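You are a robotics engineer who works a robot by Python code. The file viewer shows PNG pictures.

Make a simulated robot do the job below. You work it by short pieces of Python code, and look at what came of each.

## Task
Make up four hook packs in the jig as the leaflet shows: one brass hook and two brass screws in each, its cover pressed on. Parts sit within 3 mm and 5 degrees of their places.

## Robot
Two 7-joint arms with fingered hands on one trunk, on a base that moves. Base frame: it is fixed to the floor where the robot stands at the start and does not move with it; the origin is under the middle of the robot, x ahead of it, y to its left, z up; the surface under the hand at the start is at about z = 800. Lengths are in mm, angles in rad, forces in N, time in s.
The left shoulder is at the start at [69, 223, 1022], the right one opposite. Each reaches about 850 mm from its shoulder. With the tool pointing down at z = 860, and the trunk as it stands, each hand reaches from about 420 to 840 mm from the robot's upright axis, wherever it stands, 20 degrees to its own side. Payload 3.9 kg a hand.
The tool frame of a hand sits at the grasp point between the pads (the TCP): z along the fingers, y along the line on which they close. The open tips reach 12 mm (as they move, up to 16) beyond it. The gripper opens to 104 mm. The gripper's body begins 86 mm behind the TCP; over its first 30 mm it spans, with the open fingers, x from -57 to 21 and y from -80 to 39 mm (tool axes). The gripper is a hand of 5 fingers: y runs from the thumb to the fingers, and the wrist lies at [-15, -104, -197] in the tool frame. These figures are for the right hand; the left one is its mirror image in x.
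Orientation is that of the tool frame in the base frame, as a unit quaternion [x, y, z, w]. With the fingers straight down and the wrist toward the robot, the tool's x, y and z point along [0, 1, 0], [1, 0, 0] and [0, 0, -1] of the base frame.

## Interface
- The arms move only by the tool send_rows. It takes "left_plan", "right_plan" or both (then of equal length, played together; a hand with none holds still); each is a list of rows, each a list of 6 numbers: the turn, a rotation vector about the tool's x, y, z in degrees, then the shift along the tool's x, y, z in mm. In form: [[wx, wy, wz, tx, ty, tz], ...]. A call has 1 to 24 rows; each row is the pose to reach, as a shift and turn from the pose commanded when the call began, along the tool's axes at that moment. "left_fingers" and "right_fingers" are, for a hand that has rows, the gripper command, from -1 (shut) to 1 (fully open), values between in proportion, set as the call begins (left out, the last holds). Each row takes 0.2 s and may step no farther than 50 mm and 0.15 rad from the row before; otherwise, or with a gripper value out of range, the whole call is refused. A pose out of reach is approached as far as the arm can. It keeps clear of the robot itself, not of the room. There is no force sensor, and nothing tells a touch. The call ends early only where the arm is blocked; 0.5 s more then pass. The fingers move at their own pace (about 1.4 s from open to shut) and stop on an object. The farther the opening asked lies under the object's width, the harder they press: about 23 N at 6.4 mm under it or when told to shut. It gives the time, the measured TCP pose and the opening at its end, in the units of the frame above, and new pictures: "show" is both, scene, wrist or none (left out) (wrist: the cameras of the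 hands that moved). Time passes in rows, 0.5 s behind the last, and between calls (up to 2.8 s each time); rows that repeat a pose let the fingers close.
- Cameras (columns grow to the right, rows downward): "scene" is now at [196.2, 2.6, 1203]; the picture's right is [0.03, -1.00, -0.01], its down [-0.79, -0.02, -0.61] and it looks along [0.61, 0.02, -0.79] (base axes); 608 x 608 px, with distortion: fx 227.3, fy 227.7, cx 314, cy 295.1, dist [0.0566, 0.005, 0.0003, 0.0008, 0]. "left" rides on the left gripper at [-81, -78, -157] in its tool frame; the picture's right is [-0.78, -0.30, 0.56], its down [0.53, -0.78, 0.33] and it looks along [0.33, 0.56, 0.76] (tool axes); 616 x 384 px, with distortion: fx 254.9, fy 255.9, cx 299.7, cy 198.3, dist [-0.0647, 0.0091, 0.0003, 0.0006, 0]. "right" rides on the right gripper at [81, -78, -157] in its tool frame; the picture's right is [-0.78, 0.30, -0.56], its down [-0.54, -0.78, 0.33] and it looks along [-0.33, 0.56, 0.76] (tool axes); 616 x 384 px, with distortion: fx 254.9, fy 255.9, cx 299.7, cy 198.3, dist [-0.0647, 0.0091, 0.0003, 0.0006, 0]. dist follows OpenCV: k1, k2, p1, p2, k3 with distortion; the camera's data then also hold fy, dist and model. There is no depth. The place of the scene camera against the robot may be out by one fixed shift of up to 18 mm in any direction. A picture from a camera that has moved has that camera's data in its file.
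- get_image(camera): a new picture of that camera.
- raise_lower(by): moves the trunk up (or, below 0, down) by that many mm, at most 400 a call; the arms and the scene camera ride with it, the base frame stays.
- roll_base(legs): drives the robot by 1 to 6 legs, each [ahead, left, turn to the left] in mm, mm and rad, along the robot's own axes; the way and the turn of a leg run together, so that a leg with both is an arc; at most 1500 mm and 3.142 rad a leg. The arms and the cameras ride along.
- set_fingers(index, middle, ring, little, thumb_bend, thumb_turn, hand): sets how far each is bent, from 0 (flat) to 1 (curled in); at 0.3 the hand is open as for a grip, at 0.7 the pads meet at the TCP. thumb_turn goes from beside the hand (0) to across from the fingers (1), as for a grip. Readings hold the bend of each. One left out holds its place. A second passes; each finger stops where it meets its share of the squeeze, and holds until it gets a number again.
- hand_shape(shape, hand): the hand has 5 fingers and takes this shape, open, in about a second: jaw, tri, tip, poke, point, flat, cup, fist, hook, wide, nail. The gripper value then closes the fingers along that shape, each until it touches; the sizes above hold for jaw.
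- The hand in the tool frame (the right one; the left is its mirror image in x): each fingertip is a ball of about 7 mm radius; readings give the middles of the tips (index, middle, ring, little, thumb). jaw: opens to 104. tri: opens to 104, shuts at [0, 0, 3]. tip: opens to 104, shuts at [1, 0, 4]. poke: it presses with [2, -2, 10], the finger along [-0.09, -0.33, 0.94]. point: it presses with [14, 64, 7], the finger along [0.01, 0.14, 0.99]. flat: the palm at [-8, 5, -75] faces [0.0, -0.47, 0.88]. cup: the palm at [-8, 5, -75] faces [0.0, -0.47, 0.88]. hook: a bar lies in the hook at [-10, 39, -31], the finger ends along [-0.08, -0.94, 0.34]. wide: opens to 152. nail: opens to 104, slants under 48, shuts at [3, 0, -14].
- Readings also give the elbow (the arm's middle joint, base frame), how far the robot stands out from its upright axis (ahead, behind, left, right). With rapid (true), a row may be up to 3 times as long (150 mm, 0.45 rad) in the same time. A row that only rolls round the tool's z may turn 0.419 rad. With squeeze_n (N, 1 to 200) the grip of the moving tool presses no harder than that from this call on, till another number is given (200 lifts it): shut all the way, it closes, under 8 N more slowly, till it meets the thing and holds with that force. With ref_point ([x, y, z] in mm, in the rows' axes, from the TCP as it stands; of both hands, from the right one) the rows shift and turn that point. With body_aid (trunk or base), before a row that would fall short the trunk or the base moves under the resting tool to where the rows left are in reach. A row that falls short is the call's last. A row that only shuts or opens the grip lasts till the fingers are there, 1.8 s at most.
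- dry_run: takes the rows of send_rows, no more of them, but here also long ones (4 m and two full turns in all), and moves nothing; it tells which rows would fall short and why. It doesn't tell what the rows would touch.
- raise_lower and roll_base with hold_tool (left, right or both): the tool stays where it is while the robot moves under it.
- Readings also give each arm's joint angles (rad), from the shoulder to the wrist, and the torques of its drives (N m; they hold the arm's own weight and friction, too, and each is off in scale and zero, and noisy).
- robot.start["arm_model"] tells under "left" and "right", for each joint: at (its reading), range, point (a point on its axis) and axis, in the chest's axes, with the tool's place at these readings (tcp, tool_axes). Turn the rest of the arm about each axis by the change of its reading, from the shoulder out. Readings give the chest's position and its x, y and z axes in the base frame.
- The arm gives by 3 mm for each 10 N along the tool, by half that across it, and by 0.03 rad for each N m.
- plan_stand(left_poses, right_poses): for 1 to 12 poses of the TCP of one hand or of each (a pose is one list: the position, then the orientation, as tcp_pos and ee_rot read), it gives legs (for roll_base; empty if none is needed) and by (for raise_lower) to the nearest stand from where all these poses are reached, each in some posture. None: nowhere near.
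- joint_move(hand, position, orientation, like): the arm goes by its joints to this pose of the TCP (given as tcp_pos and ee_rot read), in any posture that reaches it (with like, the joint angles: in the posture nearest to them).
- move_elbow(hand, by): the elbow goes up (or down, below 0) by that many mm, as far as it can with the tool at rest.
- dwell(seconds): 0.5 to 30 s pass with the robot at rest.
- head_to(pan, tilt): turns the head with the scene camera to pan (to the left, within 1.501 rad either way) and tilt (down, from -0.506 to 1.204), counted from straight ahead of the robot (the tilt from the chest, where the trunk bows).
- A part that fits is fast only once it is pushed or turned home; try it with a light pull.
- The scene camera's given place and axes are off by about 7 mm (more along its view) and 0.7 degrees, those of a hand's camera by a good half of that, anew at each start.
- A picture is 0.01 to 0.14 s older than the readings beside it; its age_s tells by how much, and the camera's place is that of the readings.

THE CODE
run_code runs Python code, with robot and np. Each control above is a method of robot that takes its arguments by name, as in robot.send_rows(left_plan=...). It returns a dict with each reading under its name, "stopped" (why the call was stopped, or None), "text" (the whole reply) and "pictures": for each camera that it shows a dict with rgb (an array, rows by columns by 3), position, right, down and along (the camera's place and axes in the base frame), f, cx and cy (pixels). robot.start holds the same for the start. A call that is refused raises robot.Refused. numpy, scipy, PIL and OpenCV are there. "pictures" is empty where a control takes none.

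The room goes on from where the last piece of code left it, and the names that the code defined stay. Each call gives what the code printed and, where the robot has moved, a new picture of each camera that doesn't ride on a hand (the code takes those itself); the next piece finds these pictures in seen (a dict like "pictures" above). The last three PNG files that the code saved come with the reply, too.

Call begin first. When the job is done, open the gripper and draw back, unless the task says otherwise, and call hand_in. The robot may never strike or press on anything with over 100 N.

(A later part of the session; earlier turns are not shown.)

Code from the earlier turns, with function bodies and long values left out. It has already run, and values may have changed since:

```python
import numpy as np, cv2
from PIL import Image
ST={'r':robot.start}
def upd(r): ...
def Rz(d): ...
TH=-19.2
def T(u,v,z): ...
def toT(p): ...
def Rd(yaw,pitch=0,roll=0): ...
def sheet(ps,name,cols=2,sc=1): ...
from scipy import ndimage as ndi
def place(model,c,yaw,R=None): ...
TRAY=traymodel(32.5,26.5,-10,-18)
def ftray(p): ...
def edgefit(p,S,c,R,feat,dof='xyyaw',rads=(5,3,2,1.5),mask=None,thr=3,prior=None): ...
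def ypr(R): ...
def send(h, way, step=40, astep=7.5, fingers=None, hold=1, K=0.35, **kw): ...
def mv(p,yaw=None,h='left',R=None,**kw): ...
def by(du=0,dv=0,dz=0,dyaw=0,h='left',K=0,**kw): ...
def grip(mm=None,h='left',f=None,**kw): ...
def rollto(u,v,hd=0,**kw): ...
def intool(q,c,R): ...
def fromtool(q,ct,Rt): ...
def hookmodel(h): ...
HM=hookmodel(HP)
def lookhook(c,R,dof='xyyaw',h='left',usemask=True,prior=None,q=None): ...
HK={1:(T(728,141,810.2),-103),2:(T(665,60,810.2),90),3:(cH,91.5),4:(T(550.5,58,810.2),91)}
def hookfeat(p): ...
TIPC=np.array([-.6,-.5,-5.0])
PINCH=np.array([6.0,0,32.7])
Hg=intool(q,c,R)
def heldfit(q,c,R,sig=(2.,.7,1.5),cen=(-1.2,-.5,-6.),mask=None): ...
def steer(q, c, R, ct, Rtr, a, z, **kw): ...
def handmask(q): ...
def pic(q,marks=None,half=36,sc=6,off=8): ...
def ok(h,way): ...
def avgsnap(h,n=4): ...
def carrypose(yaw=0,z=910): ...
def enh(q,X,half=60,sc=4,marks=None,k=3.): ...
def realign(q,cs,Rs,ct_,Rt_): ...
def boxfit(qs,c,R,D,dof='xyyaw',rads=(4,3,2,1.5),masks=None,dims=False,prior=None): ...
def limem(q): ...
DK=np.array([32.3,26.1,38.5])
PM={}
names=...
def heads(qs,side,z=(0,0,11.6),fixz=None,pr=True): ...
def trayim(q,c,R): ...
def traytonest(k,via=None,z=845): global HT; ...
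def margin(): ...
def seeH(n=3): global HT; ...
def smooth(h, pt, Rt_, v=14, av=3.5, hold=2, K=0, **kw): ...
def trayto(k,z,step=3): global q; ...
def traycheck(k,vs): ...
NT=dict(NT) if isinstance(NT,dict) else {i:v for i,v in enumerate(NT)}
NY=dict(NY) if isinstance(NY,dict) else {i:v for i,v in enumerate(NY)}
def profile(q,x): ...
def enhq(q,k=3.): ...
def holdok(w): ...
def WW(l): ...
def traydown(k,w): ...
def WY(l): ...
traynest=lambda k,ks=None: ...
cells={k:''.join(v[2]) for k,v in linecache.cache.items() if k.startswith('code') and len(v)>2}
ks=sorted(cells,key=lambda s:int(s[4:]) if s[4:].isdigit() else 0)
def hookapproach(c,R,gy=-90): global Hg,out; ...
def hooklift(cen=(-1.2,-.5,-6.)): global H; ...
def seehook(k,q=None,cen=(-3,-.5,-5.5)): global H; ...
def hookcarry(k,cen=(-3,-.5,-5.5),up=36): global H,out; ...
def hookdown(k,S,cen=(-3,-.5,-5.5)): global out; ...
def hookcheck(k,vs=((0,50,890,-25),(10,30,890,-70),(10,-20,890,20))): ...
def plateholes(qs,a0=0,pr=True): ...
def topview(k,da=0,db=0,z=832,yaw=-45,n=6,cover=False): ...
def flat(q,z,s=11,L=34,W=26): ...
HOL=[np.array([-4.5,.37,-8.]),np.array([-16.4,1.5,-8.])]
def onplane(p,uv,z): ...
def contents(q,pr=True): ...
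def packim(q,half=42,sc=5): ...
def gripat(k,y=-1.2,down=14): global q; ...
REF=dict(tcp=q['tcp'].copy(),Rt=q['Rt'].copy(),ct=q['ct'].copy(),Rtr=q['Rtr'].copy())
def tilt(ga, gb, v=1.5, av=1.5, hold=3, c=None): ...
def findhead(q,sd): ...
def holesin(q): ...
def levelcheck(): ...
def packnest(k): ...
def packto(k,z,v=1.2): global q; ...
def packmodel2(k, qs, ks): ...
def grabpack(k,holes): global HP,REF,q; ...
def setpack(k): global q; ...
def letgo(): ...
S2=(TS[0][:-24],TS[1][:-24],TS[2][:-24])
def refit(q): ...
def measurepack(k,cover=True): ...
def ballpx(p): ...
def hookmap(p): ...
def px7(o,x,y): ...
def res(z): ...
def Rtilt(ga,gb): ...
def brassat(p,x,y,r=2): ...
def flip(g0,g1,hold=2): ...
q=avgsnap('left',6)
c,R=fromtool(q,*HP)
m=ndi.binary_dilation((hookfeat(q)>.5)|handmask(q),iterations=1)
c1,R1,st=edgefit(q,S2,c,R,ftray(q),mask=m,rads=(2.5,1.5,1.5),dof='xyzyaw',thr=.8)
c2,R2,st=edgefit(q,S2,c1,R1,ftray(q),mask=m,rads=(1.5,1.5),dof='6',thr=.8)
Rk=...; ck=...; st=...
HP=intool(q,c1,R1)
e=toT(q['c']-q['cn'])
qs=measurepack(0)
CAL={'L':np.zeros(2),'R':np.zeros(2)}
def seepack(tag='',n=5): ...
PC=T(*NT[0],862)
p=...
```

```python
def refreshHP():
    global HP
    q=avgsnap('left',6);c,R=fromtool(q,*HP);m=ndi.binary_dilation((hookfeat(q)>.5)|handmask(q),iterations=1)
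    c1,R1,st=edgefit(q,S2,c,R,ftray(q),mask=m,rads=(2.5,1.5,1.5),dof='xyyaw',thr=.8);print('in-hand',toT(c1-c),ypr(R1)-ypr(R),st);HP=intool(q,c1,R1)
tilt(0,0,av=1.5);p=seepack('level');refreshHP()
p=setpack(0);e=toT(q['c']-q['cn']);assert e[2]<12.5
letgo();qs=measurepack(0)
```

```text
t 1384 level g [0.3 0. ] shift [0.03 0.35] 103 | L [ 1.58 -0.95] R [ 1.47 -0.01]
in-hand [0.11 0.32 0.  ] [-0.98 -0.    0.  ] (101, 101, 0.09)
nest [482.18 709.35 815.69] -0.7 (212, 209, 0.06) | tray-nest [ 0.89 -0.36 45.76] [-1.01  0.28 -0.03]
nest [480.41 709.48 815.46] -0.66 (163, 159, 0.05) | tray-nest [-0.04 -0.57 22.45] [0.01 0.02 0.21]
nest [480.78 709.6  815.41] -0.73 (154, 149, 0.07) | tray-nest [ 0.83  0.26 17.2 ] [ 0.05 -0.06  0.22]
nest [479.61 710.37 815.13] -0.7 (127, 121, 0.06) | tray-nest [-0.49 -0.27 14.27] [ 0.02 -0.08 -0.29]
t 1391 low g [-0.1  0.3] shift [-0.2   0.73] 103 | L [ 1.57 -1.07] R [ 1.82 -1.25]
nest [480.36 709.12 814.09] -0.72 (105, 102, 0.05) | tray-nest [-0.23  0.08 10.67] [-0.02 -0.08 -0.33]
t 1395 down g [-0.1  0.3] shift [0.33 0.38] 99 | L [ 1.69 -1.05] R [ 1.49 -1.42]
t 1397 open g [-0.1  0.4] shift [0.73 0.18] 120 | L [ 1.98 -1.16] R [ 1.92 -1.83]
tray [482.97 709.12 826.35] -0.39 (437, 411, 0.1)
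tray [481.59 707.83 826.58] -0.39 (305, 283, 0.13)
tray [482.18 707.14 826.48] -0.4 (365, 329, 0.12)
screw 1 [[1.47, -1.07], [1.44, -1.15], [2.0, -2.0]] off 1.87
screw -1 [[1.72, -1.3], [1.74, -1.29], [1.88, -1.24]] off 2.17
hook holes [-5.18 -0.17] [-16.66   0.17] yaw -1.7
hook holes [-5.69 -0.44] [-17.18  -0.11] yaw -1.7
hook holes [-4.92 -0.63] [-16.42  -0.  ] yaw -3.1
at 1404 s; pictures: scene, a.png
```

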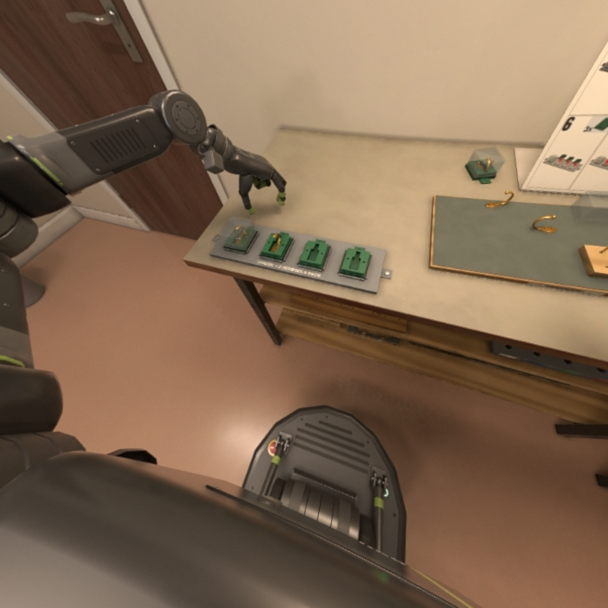

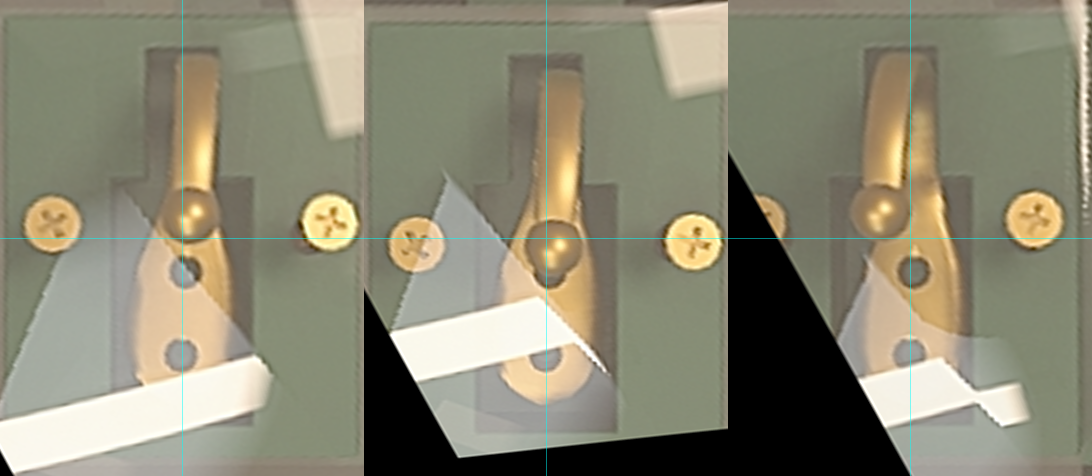

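```python
def tune(k,qs,kicks,true,end):
    global PC,q
    PM[k],r_=packmodel2(k,qs,[k,k+1] if k<3 else [2,3]);CAL['true']=true
    p=grabpack(k,HOL);PC=T(*NT[k],862);tilt(0,0);p=seepack('level')
    for g,back in kicks:
        s=np.array(back)/np.hypot(*back)
        tilt(*s,av=2,hold=0);flip(s,g);p=seepack('kick',3)
        if back is not kicks[-1][1] or True: tilt(*back,av=2);by(hold=0,K=.3);p=seepack('far',4)
    if end is not None: tilt(*end,av=1.5)
    tilt(0,0,av=1.5);p=seepack('level');refreshHP()
    p=setpack(k);e=toT(q['c']-q['cn']);assert e[2]<12.5
    letgo();return measurepack(k)
qs=tune(0,qs,[((-16,2),(7,-1))]*3,(np.array([1.45,-1.1]),np.array([1.73,-1.3])),None)
```

```text
[ -0.13  -0.02 -11.    -0.87] (269, 251, 0.11) (142, 140, 0.15)
    [  0.05  -0.08 -11.    -0.82] (160, 157, 0.12) (123, 121, 0.1)
    [ -0.12  -0.08 -11.    -0.65] (224, 218, 0.12) (116, 114, 0.11)
tray [479.87 710.08 826.28] 0.06 (400, 392, 0.07) | cover-tray [ 1.64 -1.71 40.  ] [-0.65 -0.28 -0.13]
tray [481.67 710.4  826.61] 0.19 (353, 349, 0.07) | cover-tray [-1.81  1.02 18.51] [-0.11  0.27 -0.29]
tray [479.75 710.77 824.75] 0.22 (312, 308, 0.07) | cover-tray [ 1.54  0.2  -0.39] [-0.11 -0.08 -0.11]
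tray [481.35 709.07 827.54] 0.13 (285, 279, 0.06) | cover-tray [-0.75 -0.16 -9.62] [-0.08 -0.1  -0.12]
tray [481.46 709.69 827.07] 0.18 (285, 278, 0.07) | cover-tray [  0.08  -0.62 -10.69] [-0.11 -0.08 -0.12]
tray in tool [-0.18 -1.34 17.56]
cal [-0.27  0.29] [-0.4   0.29]
t 1411 before g [-0. -0.] shift [-0.36  0.23] 116 | L [ 1.45 -1.1 ] R [ 1.73 -1.3 ]
t 1413 gripped g [-0.1 -0. ] shift [-0.57  0.63] 101 | L [ 1.46 -1.09] R [ 1.44 -1.25]
t 1416 up g [ 0.1 -0. ] shift [-1.18  0.48] 100 | L [ 1.32 -0.76] R [ 2.12 -1.07]
t 1418 level g [ 0.1 -0. ] shift [-1.18  0.47] 98 | L [ 1.35 -0.21] R [ 2.04 -1.07]
t 1419 kick g [-16.   2.] shift [-0.73  0.55] 86 | L [-1.09  0.34] R [-0.88 -1.13]
t 1424 far g [ 6.7 -1. ] shift [-0.54  0.84] 100 | L [1.07 0.91] R [ 0.92 -1.22]
t 1426 kick g [-15.9   1.7] shift [-0.69  0.7 ] 84 | L [-1.28  0.55] R [-1.24 -1.2 ]
t 1431 far g [ 7. -1.] shift [-0.61  0.89] 102 | L [0.92 0.78] R [ 0.87 -1.1 ]
t 1433 kick g [-15.6   1.8] shift [-0.71  0.76] 85 | L [-1.26  0.38] R [-1.24 -1.2 ]
t 1438 far g [ 7.3 -1.2] shift [-0.62  0.95] 101 | L [0.81 0.73] R [ 0.78 -1.11]
t 1440 level g [0.1 0.1] shift [-1.55  0.87] 102 | L [1.81 0.82] R [ 2.07 -1.05]
in-hand [-1.56  0.89  0.  ] [-0.12 -0.    0.  ] (103, 101, 0.08)
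nest [480.84 710.01 815.76] -0.6 (201, 197, 0.07) | tray-nest [-0.84  1.1  46.08] [ 0.07  0.13 -0.12]
nest [481.04 708.87 815.85] -0.61 (161, 152, 0.06) | tray-nest [-0.69 -0.21 21.37] [ 0.06  0.1  -0.15]
nest [479.97 709.06 815.05] -0.71 (147, 146, 0.06) | tray-nest [ 0.08  0.04 17.13] [ 0.13 -0.3   0.08]
nest [481.69 708.95 814.67] -0.75 (152, 146, 0.05) | tray-nest [ 0.45  0.13 15.09] [-0.41 -0.03  0.5 ]
t 1446 low g [-0.  -0.5] shift [-1.65  0.76] 105 | L [1.16 0.79] R [ 1.56 -1.41]
nest [480.29 710.4  814.21] -0.68 (125, 119, 0.06) | tray-nest [ 0.19 -0.02 10.87] [-0.34 -0.09  0.55]
t 1450 down g [-0.1 -0.5] shift [-1.38  0.26] 110 | L [-1.39 -1.01] R [ 1.71 -1.61]
t 1453 open g [-0.  -0.5] shift [-0.94 -0.37] 124 | L [-1.16 -1.11] R [ 1.94 -2.09]
tray [481.64 709.37 826.06] 0.05 (422, 407, 0.08)
tray [482.38 708.77 825.97] 0.03 (299, 282, 0.11)
tray [481.76 708.31 825.92] 0.1 (346, 322, 0.09)
screw 1 [[-1.55, -1.18], [-1.56, -1.13], [-1.0, -2.0]] off 1.94
screw -1 [[1.65, -1.58], [1.64, -1.63], [1.76, -1.64]] off 2.32
hook holes [-6.69 -0.11] [-18.22   0.27] yaw -1.9
hook holes [-8.13  0.89] [-14.58   1.33] yaw -3.9
hook holes [-6.38 -0.36] [-17.86   0.27] yaw -3.1
at 1460 s; pictures: scene, a.png
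```

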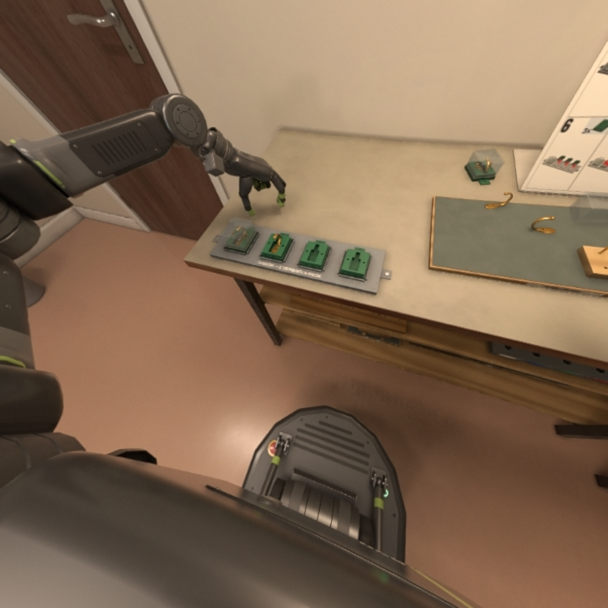

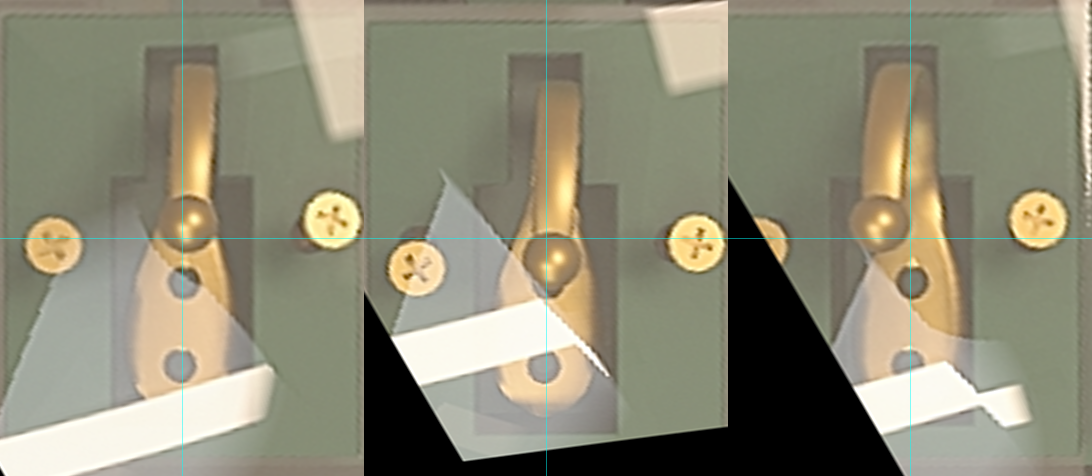

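```python
qs=tune(0,qs,[((17,0),(-8,0)),((17,0),(-8,-5)),((15,11),(-8,0)),((17,0),(4,4))],(np.array([-1.55,-1.15]),np.array([1.65,-1.6])),(9,11))
```

```text
[ -0.54   0.69 -11.     0.37] (255, 253, 0.1) (138, 135, 0.15)
    [ -0.27   0.64 -11.     0.32] (150, 148, 0.13) (124, 122, 0.12)
    [ -0.5    0.57 -11.     0.47] (218, 215, 0.13) (117, 114, 0.12)
tray [481.37 708.39 827.1 ] -1.05 (383, 376, 0.07) | cover-tray [ 1.23  2.3  39.01] [ 0.26 -0.37 -0.5 ]
tray [482.18 708.89 826.61] -0.93 (360, 358, 0.07) | cover-tray [-0.58 -0.77 19.36] [ 0.08  0.29 -0.06]
tray [481.6  709.14 826.54] -1.06 (301, 299, 0.07) | cover-tray [-1.3  -0.29  1.89] [ 0.15  0.29 -0.03]
tray [480.42 708.61 826.53] -1.1 (278, 275, 0.07) | cover-tray [  0.06  -1.44 -10.26] [-0.35 -0.22 -0.33]
tray [479.72 709.42 825.88] -1.01 (282, 277, 0.06) | cover-tray [  0.43   0.   -10.39] [ 0.15 -0.19 -0.31]
tray in tool [-0.51 -0.68 17.86]
cal [-0.4   0.44] [-0.39  0.44]
t 1467 before g [-0.  0.] shift [-0.37  0.27] 120 | L [-1.55 -1.15] R [ 1.65 -1.6 ]
t 1469 gripped g [ 0. -0.] shift [-0.32  0.57] 109 | L [-1.71 -0.96] R [ 1.89 -1.46]
t 1472 up g [-0.1  0.1] shift [-0.44  0.67] 101 | L [-0.85 -1.15] R [ 2.45 -1.28]
t 1473 level g [0.1 0. ] shift [-0.75  0.71] 102 | L [-1.02 -1.05] R [ 2.33 -1.42]
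t 1475 kick g [17.3 -0.3] shift [-0.02  0.69] 107 | L [0.66 0.27] R [ 1.12 -1.03]
t 1480 far g [-7.7 -0.2] shift [-0.34  0.78] 95 | L [-1.68  0.42] R [-0.44 -1.49]
t 1482 kick g [16.9  0. ] shift [-0.16  0.72] 106 | L [ 0.77 -0.66] R [ 1.25 -0.97]
t 1487 far g [-7.7 -5.2] shift [-0.29  0.82] 84 | L [-1.41 -1.05] R [ 2.06 -1.47]
t 1490 kick g [15.1 10.8] shift [-0.19  0.73] 109 | L [1.07 1.23] R [ 1.61 -0.75]
t 1495 far g [-7.8  0.2] shift [-0.32  0.89] 87 | L [-1.33  1.05] R [ 0.67 -1.4 ]
t 1498 kick g [17.1  0.2] shift [0.18 1.11] 105 | L [1.16 0.97] R [ 1.44 -1.  ]
t 1501 far g [4.1 3.8] shift [0.24 0.94] 95 | L [0.98 1.15] R [ 1.95 -1.09]
t 1508 level g [0.  0.4] shift [-0.25  1.11] 96 | L [1.08 1.12] R [2.19 1.11]
in-hand [-0.27  1.13  0.  ] [ 0.52 -0.    0.  ] (95, 95, 0.09)
nest [480.93 710.01 816.59] -0.6 (216, 213, 0.07) | tray-nest [ 0.95  0.39 46.88] [ 0.57  0.01 -0.44]
nest [479.96 708.94 814.98] -0.72 (156, 147, 0.06) | tray-nest [-0.15 -0.35 21.76] [ 0.08 -0.01  0.33]
nest [480.34 709.73 815.58] -0.7 (139, 134, 0.07) | tray-nest [-0.13  0.32 17.38] [ 0.1  -0.03  0.35]
nest [480.73 708.93 815.52] -0.62 (119, 115, 0.05) | tray-nest [-0.49 -0.19 12.85] [ 0.07 -0.16 -0.19]
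t 1514 low g [-0.2  0.2] shift [-0.33  1.2 ] 99 | L [1.39 1.03] R [2.22 1.06]
nest [480.74 709.54 815.18] -0.59 (107, 104, 0.05) | tray-nest [ 0.29 -0.28 11.13] [ 0.02 -0.14 -0.25]
t 1517 down g [-0.1  0.3] shift [-0.19  0.9 ] 96 | L [1.25 1.03] R [2.16 0.98]
t 1519 open g [-0.1  0.3] shift [-0.12  0.71] 118 | L [1.32 1.03] R [2.21 0.75]
tray [480.64 707.95 824.98] -1.1 (424, 415, 0.08)
tray [482.9  707.43 825.81] -1.09 (311, 303, 0.1)
tray [482.08 707.62 826.78] -1.0 (368, 364, 0.1)
screw 1 [[1.32, 0.94], [1.55, 0.91], [2.0, 0.5]] off 1.80
screw -1 [[2.02, 0.75], [2.07, 0.69], [2.2, 0.75]] off 2.20
hook holes [-1.35  0.35] [-13.18   0.84] yaw -2.4
hook holes [-1.56  0.35] [-15.91   2.88] yaw -10.0
hook holes [-1.19  0.26] [-12.98   0.73] yaw -2.3
at 1526 s; pictures: scene, a.png
```

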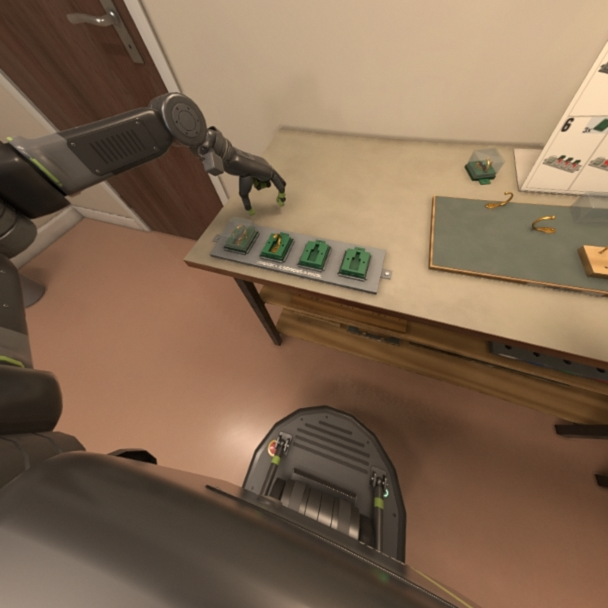

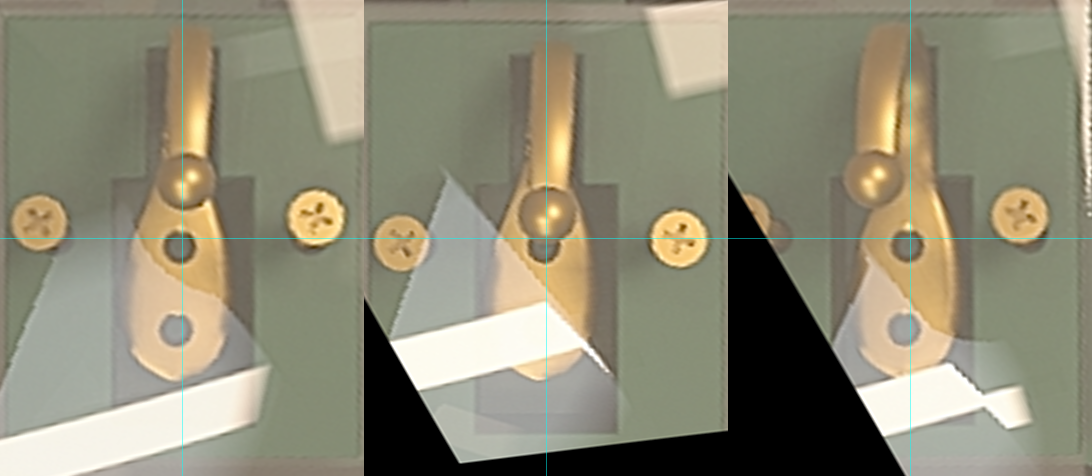

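```python
PM[0],r_=packmodel2(0,qs,[0,1]);CAL['true']=(np.array([1.2,.93]),np.array([1.8,.72]))
p=grabpack(0,HOL);PC=T(*NT[0],868);tilt(0,0);out=[]
tilt(3,-8,av=1.5);p=seepack('pre');tilt(1,-1,av=2,hold=0);flip((1,-1),(-13,12));p=seepack('kick');out.append(packim(p))
for t in (22,25,28):
    tilt(-t,2,av=1.5);p=seepack(-t);out.append(packim(p))
    HOL[:]=[np.array([-6.3,0,-8.]),np.array([-18,.4,-8.])]
tilt(0,0,av=2);p=seepack('level');out.append(packim(p));sheet(out,'a.png',3)
```

```text
[ -0.6    0.82 -11.     0.23] (227, 222, 0.12) (131, 128, 0.14)
    [ -0.4    0.73 -11.     0.07] (138, 137, 0.13) (122, 121, 0.11)
    [ -0.51   0.68 -11.     0.4 ] (215, 211, 0.14) (104, 101, 0.12)
tray [481.41 708.88 827.41] -0.94 (370, 362, 0.07) | cover-tray [ 0.7  -0.61 40.5 ] [ 0.46 -0.21  0.07]
tray [480.93 708.93 825.99] -0.94 (347, 345, 0.07) | cover-tray [-1.08 -0.52 18.81] [-0.06  0.29 -0.59]
tray [481.89 709.25 825.81] -0.94 (288, 284, 0.06) | cover-tray [-1.06 -0.04 -0.2 ] [-0.   -0.34  0.37]
tray [480.86 709.39 825.75] -1.03 (281, 277, 0.07) | cover-tray [  0.95  -0.93 -10.08] [-0.03 -0.05 -0.59]
tray [480.96 709.95 826.11] -0.92 (273, 271, 0.06) | cover-tray [ -0.82  -0.75 -10.22] [-0.04  0.28 -0.05]
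tray in tool [ 0.66 -1.47 18.02]
cal [-0.62  0.37] [-0.78  0.33]
t 1533 before g [0. 0.] shift [-0.22  0.27] 112 | L [1.2  0.93] R [1.8  0.72]
t 1535 gripped g [ 0. -0.] shift [-0.24  0.49] 98 | L [1.15 1.  ] R [1.88 0.75]
t 1538 up g [-0.   0.1] shift [0.29 0.39] 95 | L [1.15 1.14] R [1.48 0.74]
t 1542 pre g [ 3.2 -8. ] shift [-0.22  0.45] 89 | L [ 0.79 -0.85] R [ 1.52 -1.53]
t 1545 kick g [-13.   12.1] shift [-0.02  0.37] 91 | L [-1.6   1.13] R [0.68 0.83]
t 1548 -22 g [-22.2   2.1] shift [-0.07  0.39] 77 | L [-1.52  1.21] R [-1.28  0.85]
t 1550 -25 g [-24.8   2.1] shift [-0.08  0.39] 76 | L [-1.58  1.22] R [-1.3   0.84]
t 1551 -28 g [-27.5   1.9] shift [-0.11  0.41] 74 | L [-1.54  1.2 ] R [-1.28  0.83]
t 1556 level g [-0.   0.2] shift [-0.48  0.55] 100 | L [-1.14  0.91] R [-0.36  0.7 ]
at 1556 s; pictures: scene, a.png
```

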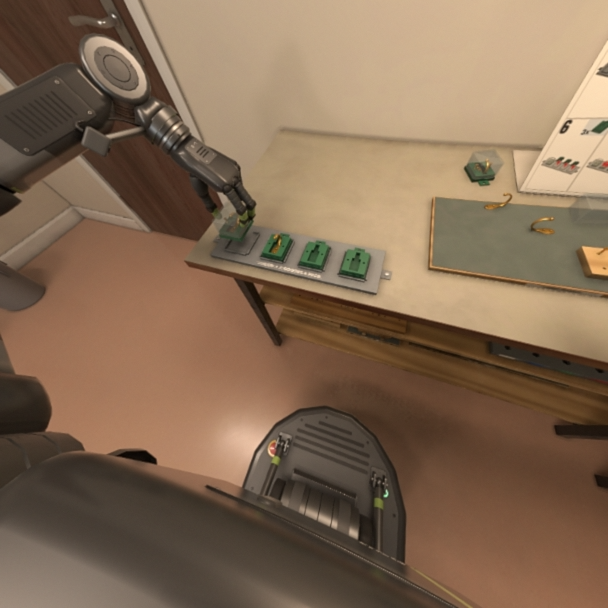

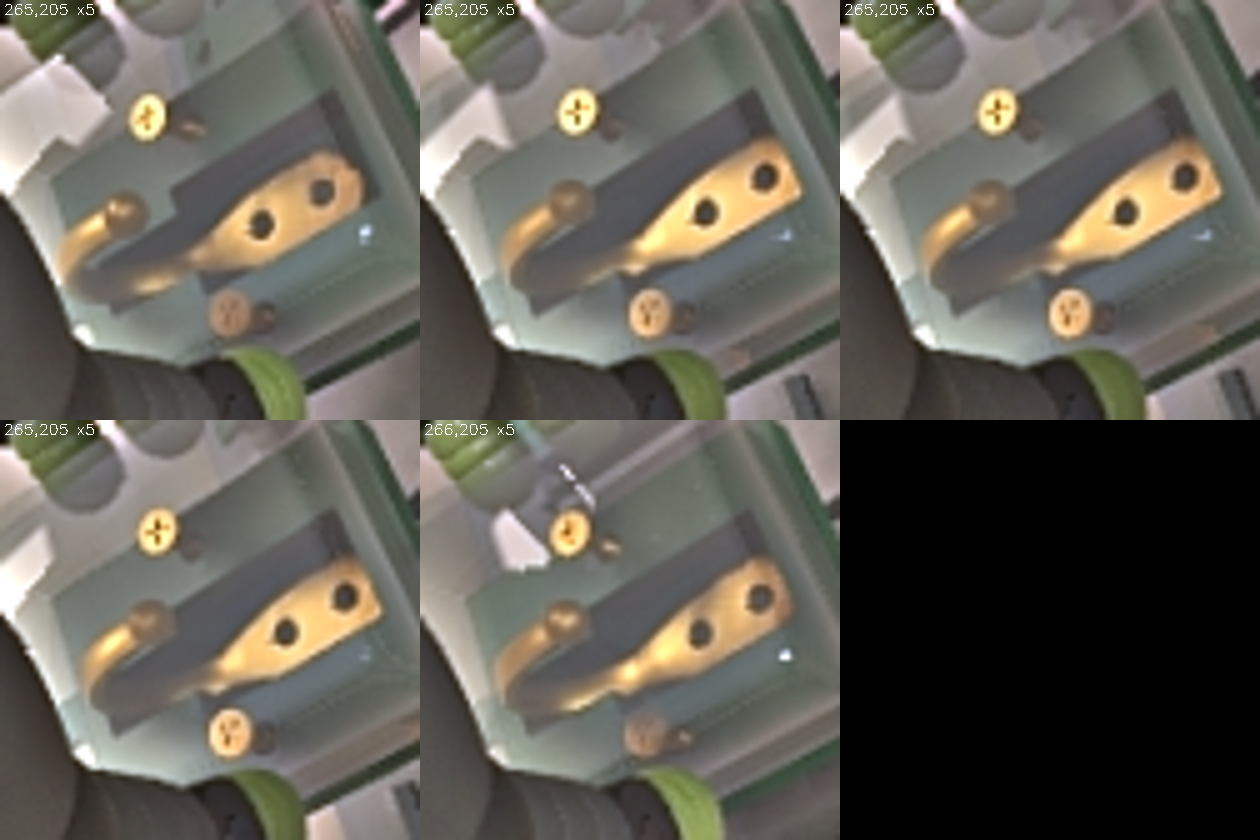

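```python
refreshHP();p=setpack(0);e=toT(q['c']-q['cn']);assert e[2]<12.5
letgo();qs=measurepack(0)
```

```text
in-hand [-0.47  0.54  0.  ] [-0.27  0.    0.  ] (107, 106, 0.09)
nest [480.71 708.88 815.91] -0.59 (220, 215, 0.06) | tray-nest [-0.37 -0.82 51.9 ] [-0.42 -0.02 -0.2 ]
nest [480.96 709.41 815.96] -0.66 (146, 142, 0.06) | tray-nest [-0.06  0.34 21.08] [ 0.05  0.07 -0.25]
nest [481.67 708.76 814.06] -0.66 (145, 142, 0.05) | tray-nest [-0.35 -0.25 17.86] [0.08 0.38 0.36]
nest [481.27 708.13 814.56] -0.62 (142, 142, 0.05) | tray-nest [ 0.23  0.27 13.84] [ 0.08 -0.28 -0.06]
t 1563 low g [-0.3  0.1] shift [-0.44  0.54] 99 | L [-1.33  0.91] R [-0.93  0.63]
nest [479.19 708.9  815.06] -0.67 (106, 104, 0.05) | tray-nest [ 1.1  -0.56 10.3 ] [ 0.04 -0.25  0.01]
t 1567 down g [-0.3 -0. ] shift [-1.13  0.45] 113 | L [1.53 0.84] R [1.04 0.14]
t 1569 open g [-0.2 -0. ] shift [-1.03  0.08] 120 | L [1.8  0.92] R [ 1.22 -0.1 ]
tray [482.6  707.49 826.77] -0.92 (429, 423, 0.07)
tray [481.19 707.6  826.46] -0.9 (324, 320, 0.09)
tray [482.17 708.08 826.22] -1.04 (379, 369, 0.09)
screw 1 [[1.4, 1.09], [1.38, 1.07], [3.0, -3.5]] off 1.76
screw -1 [[1.36, 0.54], [1.29, 0.49], [1.39, 0.51]] off 1.45
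hook holes [-7.   1.5] [-18.48   1.18] yaw 1.6
hook holes [-7.6   1.51] [-14.26   1.21] yaw 2.6
hook holes [-7.25  1.85] [-18.65   0.51] yaw 6.7
at 1576 s; pictures: scene, a.png
```

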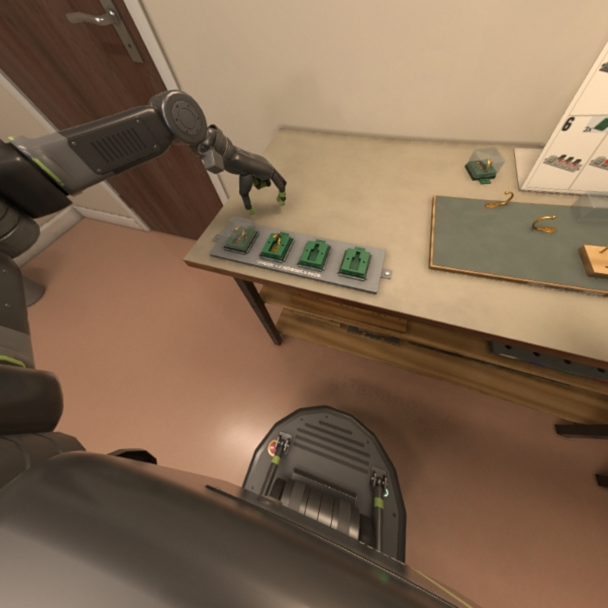

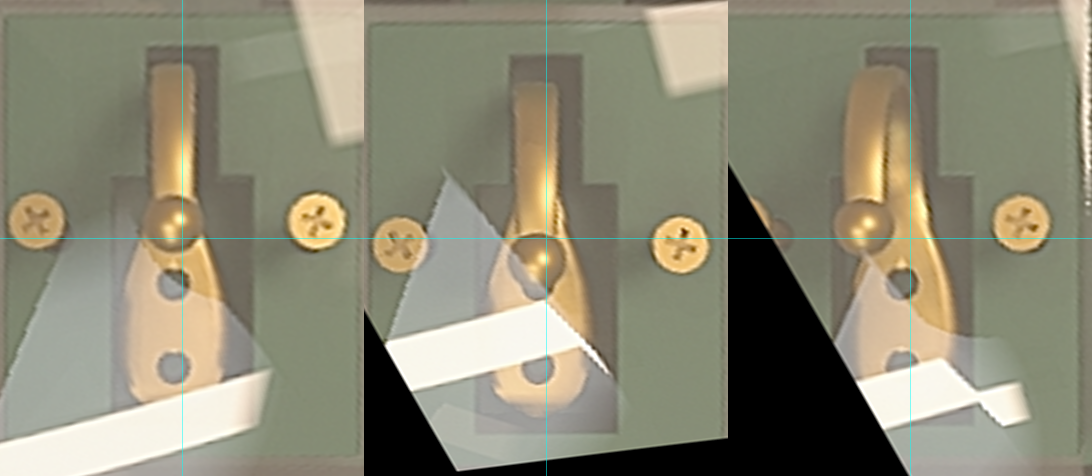

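```python
PM[0],r_=packmodel2(0,qs,[0,1]);QS0=qs
carrypose(0,915);rollto(45,-20)
QSMP=[]
for p_,y in (((740,270,900),30),((790,280,880),60),((790,215,880),0)):
    way=[(T(*p_),Rd(y))]
    if ok('left',way): send('left',way,hold=2,step=30);q=avgsnap('left',8);q['hm']=handmask(q);QSMP.append(q)
sheet([enh(q,T(876,167,818),50,5,None,1.3) for q in QSMP],'a.png',3)
```

```text
[ -0.55   0.84 -11.     0.04] (219, 213, 0.11) (139, 137, 0.12)
    [ -0.37   0.77 -11.     0.08] (135, 134, 0.12) (127, 126, 0.12)
    [ -0.55   0.68 -11.     0.16] (224, 213, 0.12) (112, 108, 0.1)
base [ 40.81 -22.    -0.57]
at 1587 s; pictures: scene, a.png
```

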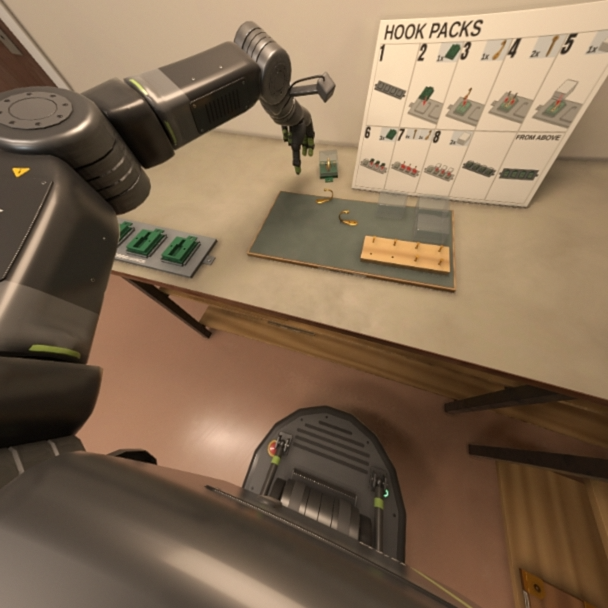

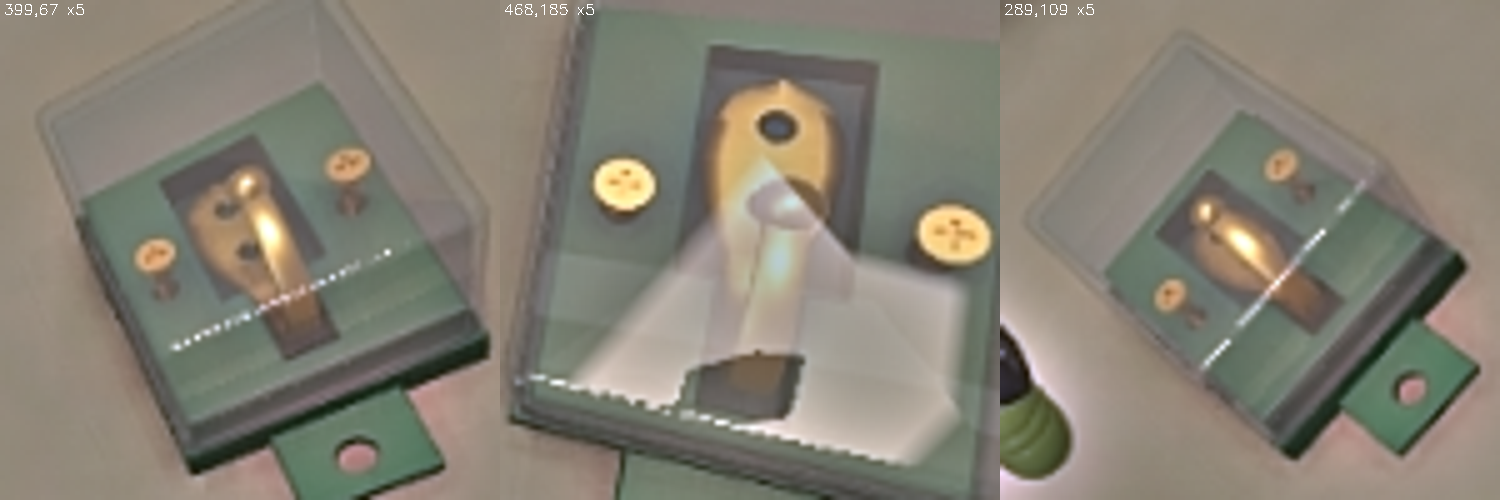

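```python
best=None
for y in (165,170,175,180,185,190):
    q=QSMP[0];m=ndi.binary_dilation((hookfeat(q)>.5),iterations=1)
    c,R,st=edgefit(q,S2,T(876,167,818),Rz(TH+y),ftray(q),mask=m,rads=(8,5,3,2,1.5),dof='xyyaw',thr=1.2)
    if best is None or st[1]>best[2][1]: best=(c,R,st)
c0,R0s,st=best;print(toT(c0),ypr(R0s),st)
for q in QSMP:
    m=ndi.binary_dilation((hookfeat(q)>.5)|(q['rgb'].min(2)>150),iterations=1)
    c,R,st=edgefit(q,S2,c0,R0s,ftray(q),mask=m,rads=(6,4,2,1.5),dof='xy',thr=1.2);c,R,st=edgefit(q,S2,c,R,ftray(q),mask=m,rads=(2,1.5),dof='xyyaw',thr=1.2);q['ct'],q['Rtr']=c,R;print(toT(c),ypr(R)[0].round(2),st)
    HOL[:]=[np.array([-5.2,0,-8.]),np.array([-17.,0,-8.])];P_,y=holesin(q);print('   heads',findhead(q,1).round(2),findhead(q,-1).round(2),'holes',P_[0][:2].round(2),P_[1][:2].round(2))
for sd in (1,-1): heads(QSMP,sd)
sheet([flat(q,-8,7) for q in QSMP],'a.png',3)
```

```text
[877.59 166.31 818.  ] [-162.5   -0.     0. ] (142, 142, 0.11)
[877.59 166.31 818.  ] -162.5 (142, 142, 0.11)
   heads [-0.36 -0.05] [-0.49  0.22] holes [-4.48 -0.47] [-33.46  -0.24]
[879.86 167.15 818.  ] -162.96 (145, 102, 0.24)
   heads [-0.33  0.02] [-0.12  0.32] holes [-6.46  2.8 ] [-17.23   0.02]
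[876.24 167.26 818.  ] -162.4 (140, 140, 0.13)
   heads [-0.45 -0.08] [-0.43  0.3 ] holes [-10.77   1.93] [-10.77   1.93]
side 1 head [-0.33 -0.01 11.68] r 3.44 off 0.33 n 72 med 0.07
side -1 head [ 0.02  0.27 12.18] r 3.45 off 0.27 n 72 med 0.07
at 1587 s; pictures: a.png
```

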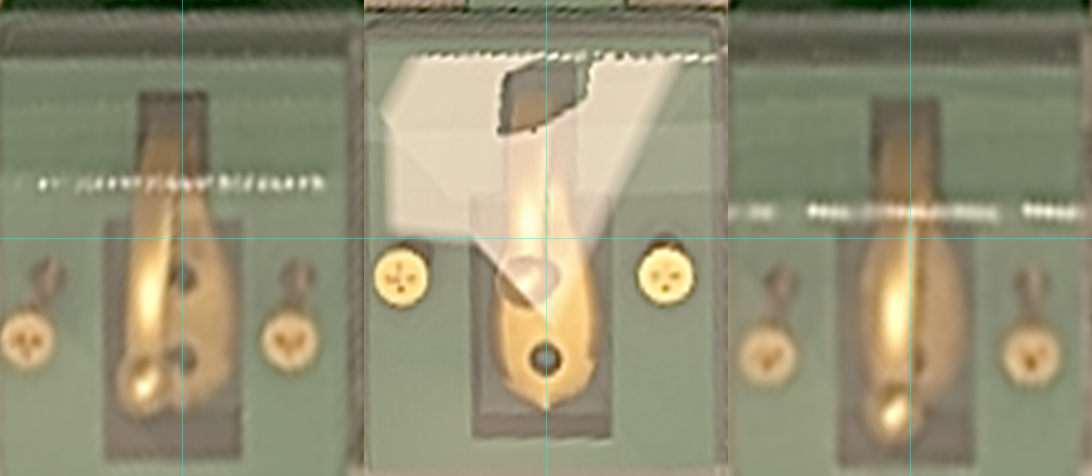

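```python
mv((690,150,915),0);upd(robot.hand_shape(shape='tip',hand='left'))
def lookhookz(c,R,n=2):
    q=avgsnap('left',n);return lookhook(c,R,q=q)
q,c,R=hookapproach(HK[2][0],Rz(TH+HK[2][1]))
e=(c+R@PINCH-q['tcp'])@q['Rt']-TIPC;assert np.abs(e).max()<1.8,e
q,c,R=hooklift()
```

```text
Traceback (most recent call last):
  File "code33", line 27, in lookhook
    q=q or snap(h);c,R,e=hookfit(q,c,R,dof,fingermask(q) if usemask else None,prior)
                         ~~~~~~~^^^^^^^^^^^^^^^^^^^^^^^^^^^^^^^^^^^^^^^^^^^^^^^^^^^^
  File "code33", line 24, in hookfit
    z,r0,A=numLS(res,z,hh)
           ~~~~~^^^^^^^^^^
  File "code32", line 44, in numLS
    x=np.array(x0,float);r0=res(x)
                            ~~~^^^
  File "code33", line 22, in res
    e=gb((rend(q,HM,*ap(z),box)-Fb)*W,sg).ravel()
      ~~^^^^^^^^^^^^^^^^^^^^^^^^^^^^^^^^^
TypeError: 'int' object is not callable
at 1595 s; pictures: scene
```

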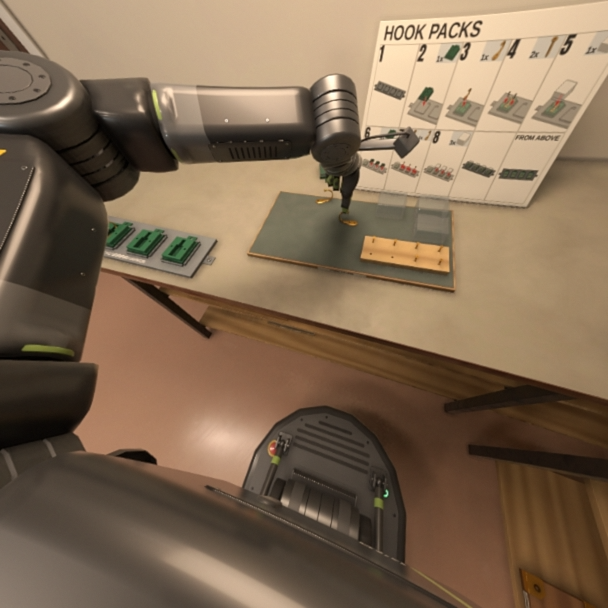

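```python
print([n for n in names if not callable(globals().get(n))])
print([l for k in ks for l in cells[k].split('\n') if l.startswith(('def gb','gb='))])
exec([l for k in ks for l in cells[k].split('\n') if l.startswith(('def gb','gb='))][-1])
q,c,R=hookapproach(HK[2][0],Rz(TH+HK[2][1]))
e=(c+R@PINCH-q['tcp'])@q['Rt']-TIPC;assert np.abs(e).max()<1.8,e
q,c,R=hooklift()
```

```text
['gb']
['def gb(a,s=.7): return cv2.GaussianBlur(a,(0,0),s)']
hook [666.62  60.96 810.2 ] [92.16 -0.    0.  ] 19.6 pinch pt in tool [-0.73 -1.04 22.92]
hook [666.63  60.92 810.2 ] [92.11 -0.    0.  ] 19.8 pinch pt in tool [-0.76 -1.02 22.92]
hook [665.44  60.38 810.2 ] [91.77 -0.    0.  ] 15.5 pinch pt in tool [-0.52  0.19  7.08]
hook [665.08  59.65 810.2 ] [91.77 -0.    0.  ] 22.8 pinch pt in tool [-1.2  -0.96 -5.95]
hook [664.72  59.44 810.2 ] [91.49 -0.    0.  ] 25.7 pinch pt in tool [-1.22 -0.82 -5.08]
cmd [666.18  66.12 839.06] err [-1.06  0.41 -0.16] [-0.17 -0.14  0.02] w 15.6 tips [[-2.0, 15.6, 3.9], [8.8, -3.5, -46.9], [-0.2, -16.6, 3.5]]
1601.4 0.0 [-0.1 11.1  0.9] [-0.05  1.15  3.55]
1605.5 0.0 [-0.1 11.1  0.9] [-0.05  1.15  3.55]
hook [666.49  61.31 827.71] [ 87.54 -11.62  -0.8 ] 19.9 pinch pt in tool [-5.15  0.11 -7.88]
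Traceback (most recent call last):
  File "code39", line 16, in heldfit
    z,r0,A=numLS(res,z,np.array([.3,.3,.3,1,1,1,.15]))
           ~~~~~^^^^^^^^^^^^^^^^^^^^^^^^^^^^^^^^^^^^^^
  File "code32", line 44, in numLS
    x=np.array(x0,float);r0=res(x)
                            ~~~^^^
  File "code39", line 13, in res
    c2,R2=ap(z);e=gb((rend(q,inflate(z[6]),c2,R2,box)-Fb)*W,sg).ravel()
                             ~~~~~~~^^^^^^
  File "code39", line 3, in inflate
    h=HP.copy();h[3]+=2*dl;h[4]+=2*dl;h[5]+=dl;h[9:14]+=dl;h[14]-=dl;return hookmodel(h)
      ^^^^^^^
AttributeError: 'tuple' object has no attribute 'copy'
at 1606 s; pictures: scene
```

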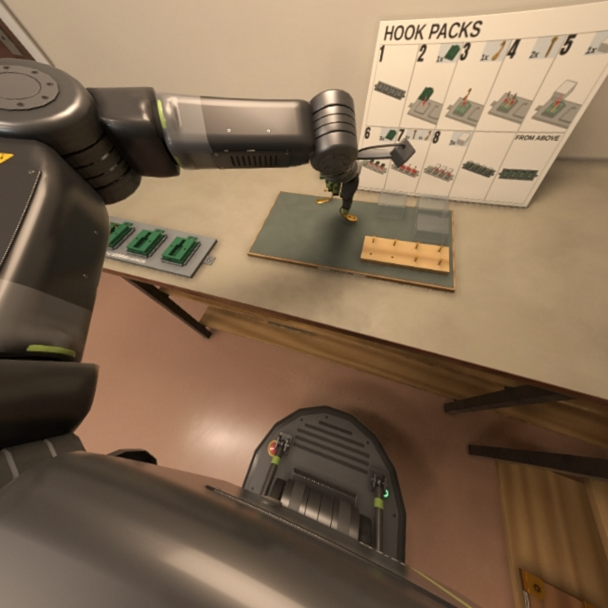

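```python
P0=HM[0];a0=P0[0][0,0];w1=abs(P0[1][0,1]);w2=abs(P0[2][0,1]);w3=abs(P0[3][0,1]);w4=abs(P0[4][0,1]);w5=abs(P0[5][0,1]);ac=P0[5][-1,0];w_=2*abs(P0[5][-1,1]);pt_=P0[0][1,2]
r0=HM[1][0][:6];zlo=r0[1,2];t_=abs(r0[0,2]-r0[2,2]);zhi=HM[1][9][6+1,2];zc=(zlo+zhi)/2;Rr_=(zhi-zlo)/2
kk=np.arange(60)+.5;ph=np.arccos(1-2*kk/60);tt=np.pi*(1+5**.5)*kk;U=np.c_[np.cos(tt)*np.sin(ph),np.sin(tt)*np.sin(ph),np.cos(ph)]
B_=HM[1][-1];rb=np.polyfit(U[:,2],B_[:,2],1)[0];cb_=(B_-rb*U).mean(0)
HOOKP=np.array([ac,zc,Rr_,w_,t_,rb,cb_[0],cb_[2],pt_,w1,w2,w3,w4,w5,a0]);print(HOOKP)
M2=hookmodel(HOOKP);print(max(np.abs(a-b).max() for i in (0,1) for a,b in zip(M2[i],HM[i])))
def inflate(dl):
    h=HOOKP.copy();h[3]+=2*dl;h[4]+=2*dl;h[5]+=dl;h[9:14]+=dl;h[14]-=dl;return hookmodel(h)
q=avgsnap('left',2);c,R=heldfit(q,*fromtool(q,*Hg));H=intool(q,c,R)
S=hookcarry(2)
```

```text
[  7.71  18.29  14.46   6.2    0.37   3.64   2.49  32.84   3.6    5.48   7.6    8.34   7.39   4.74 -24.27]
7.105427357601002e-15
held [667.03  61.83 826.61] [ 87.41 -10.89  -1.6 ] 13.0 dil 0.46 pinch in tool [-4.17  0.23 -6.79]
held [480.02 519.27 843.72] [  0.21 -15.33  -1.12] 26.2 dil -0.47 pinch in tool [-4.82  0.37 -6.74]
   tray [478.08 521.2  826.  ] -0.46 (112, 111, 0.07)
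   in tray frame: origin [ 1.95 -1.91 17.72] tip [-21.48  -2.18  11.3 ] curve [17.72 -1.61 28.27]
held [479.14 521.61 834.1 ] [ -1.11 -14.67  -1.4 ] 21.6 dil -0.4 pinch in tool [-4.63  0.43 -6.61]
   tray [477.91 521.51 826.  ] -0.46 (122, 117, 0.08)
   in tray frame: origin [1.22 0.12 8.1 ] tip [-22.28   0.39   1.95] curve [17.12  0.08 18.46]
held [481.66 521.91 829.87] [ -1.11 -15.04  -1.96] 23.0 dil -0.25 pinch in tool [-4.35  0.27 -6.62]
   tray [478.89 521.76 826.  ] -0.5 (122, 121, 0.08)
   in tray frame: origin [2.77 0.18 3.87] tip [-20.7    0.43  -2.43] curve [18.6   0.21 14.33]
at 1618 s; pictures: scene, a.png
```

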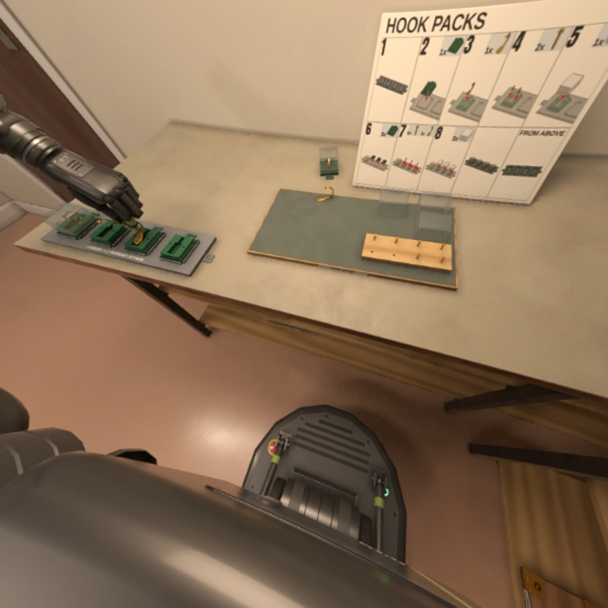

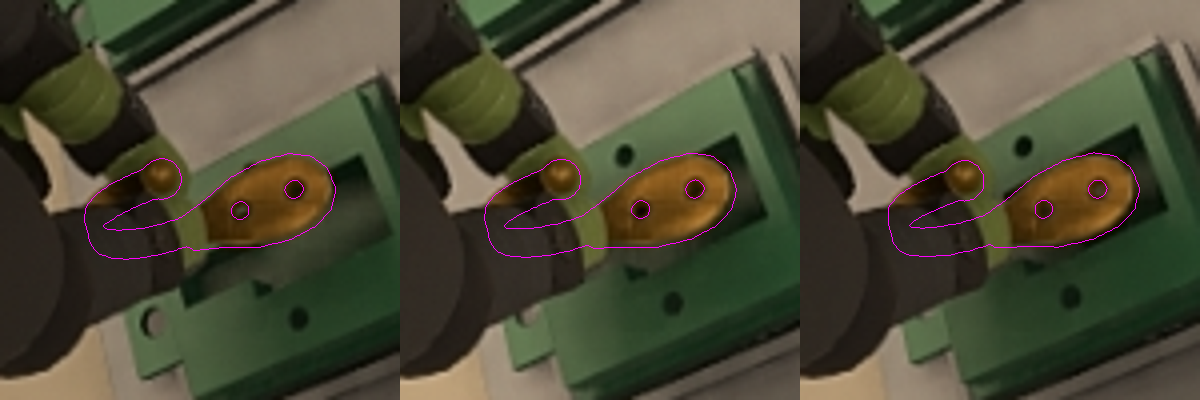

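```python
def hookdown(k,S,a=2.6,cen=(-3,-.5,-5.5)):
    steer(*S,a,-2.5,step=3,hold=2);S=seehook(k,cen=cen);e=(S[1]-S[3])@S[4]
    by(du=2.5,dv=-.6*e[1],dz=-3.5,step=2,hold=2);by(du=2.5,dz=-4,step=2,hold=2)
    q=avgsnap('left',2);Image.fromarray(pic(q,half=50,sc=4,off=20)).save('b.png')
    grip(18);by(dz=30,step=8)
def hooktop(k):
    qs=[topview(k,da,0) for da in (10,-10)]
    for q in qs:
        f=flat(q,-8,7)
        best=None
        for a0 in (-2,-.5,1,2.5):
            HOL[:]=[np.array([-4.8+a0,0,-8.]),np.array([-16.6+a0,0,-8.])];P_,y=holesin(q);e=abs(np.linalg.norm(P_[0]-P_[1])-11.8)
            if best is None or e<best[0]: best=(e,P_,y)
        e,P_,y=best;print('hook holes',P_[0][:2].round(2),P_[1][:2].round(2),'yaw %.1f'%y,'off a %.2f'%(P_[1][0]+17.1))
    sheet([flat(q,-8,8) for q in qs],'a.png',2);return qs
hookdown(2,S);qs=hooktop(2)
```

```text
held [480.1  521.36 822.46] [  1.89 -15.33  -1.84] 32.5 dil -0.59 pinch in tool [-4.8   0.43 -6.69]
   tray [477.54 520.93 826.  ] -0.32 (120, 112, 0.08)
   in tray frame: origin [ 2.56  0.45 -3.54] tip [-20.86  -0.45  -9.96] curve [18.31  1.25  7.  ]
tray [478.24 520.71 825.46] -0.43 (182, 154, 0.09)
tray [478.42 520.37 823.88] -0.38 (192, 160, 0.14)
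hook holes [-4.56  0.51] [-16.5    0.45] yaw 0.3 off a 0.60
hook holes [-4.68  0.5 ] [-16.61   0.5 ] yaw 0.0 off a 0.49
at 1627 s; pictures: scene, b.png, a.png
```

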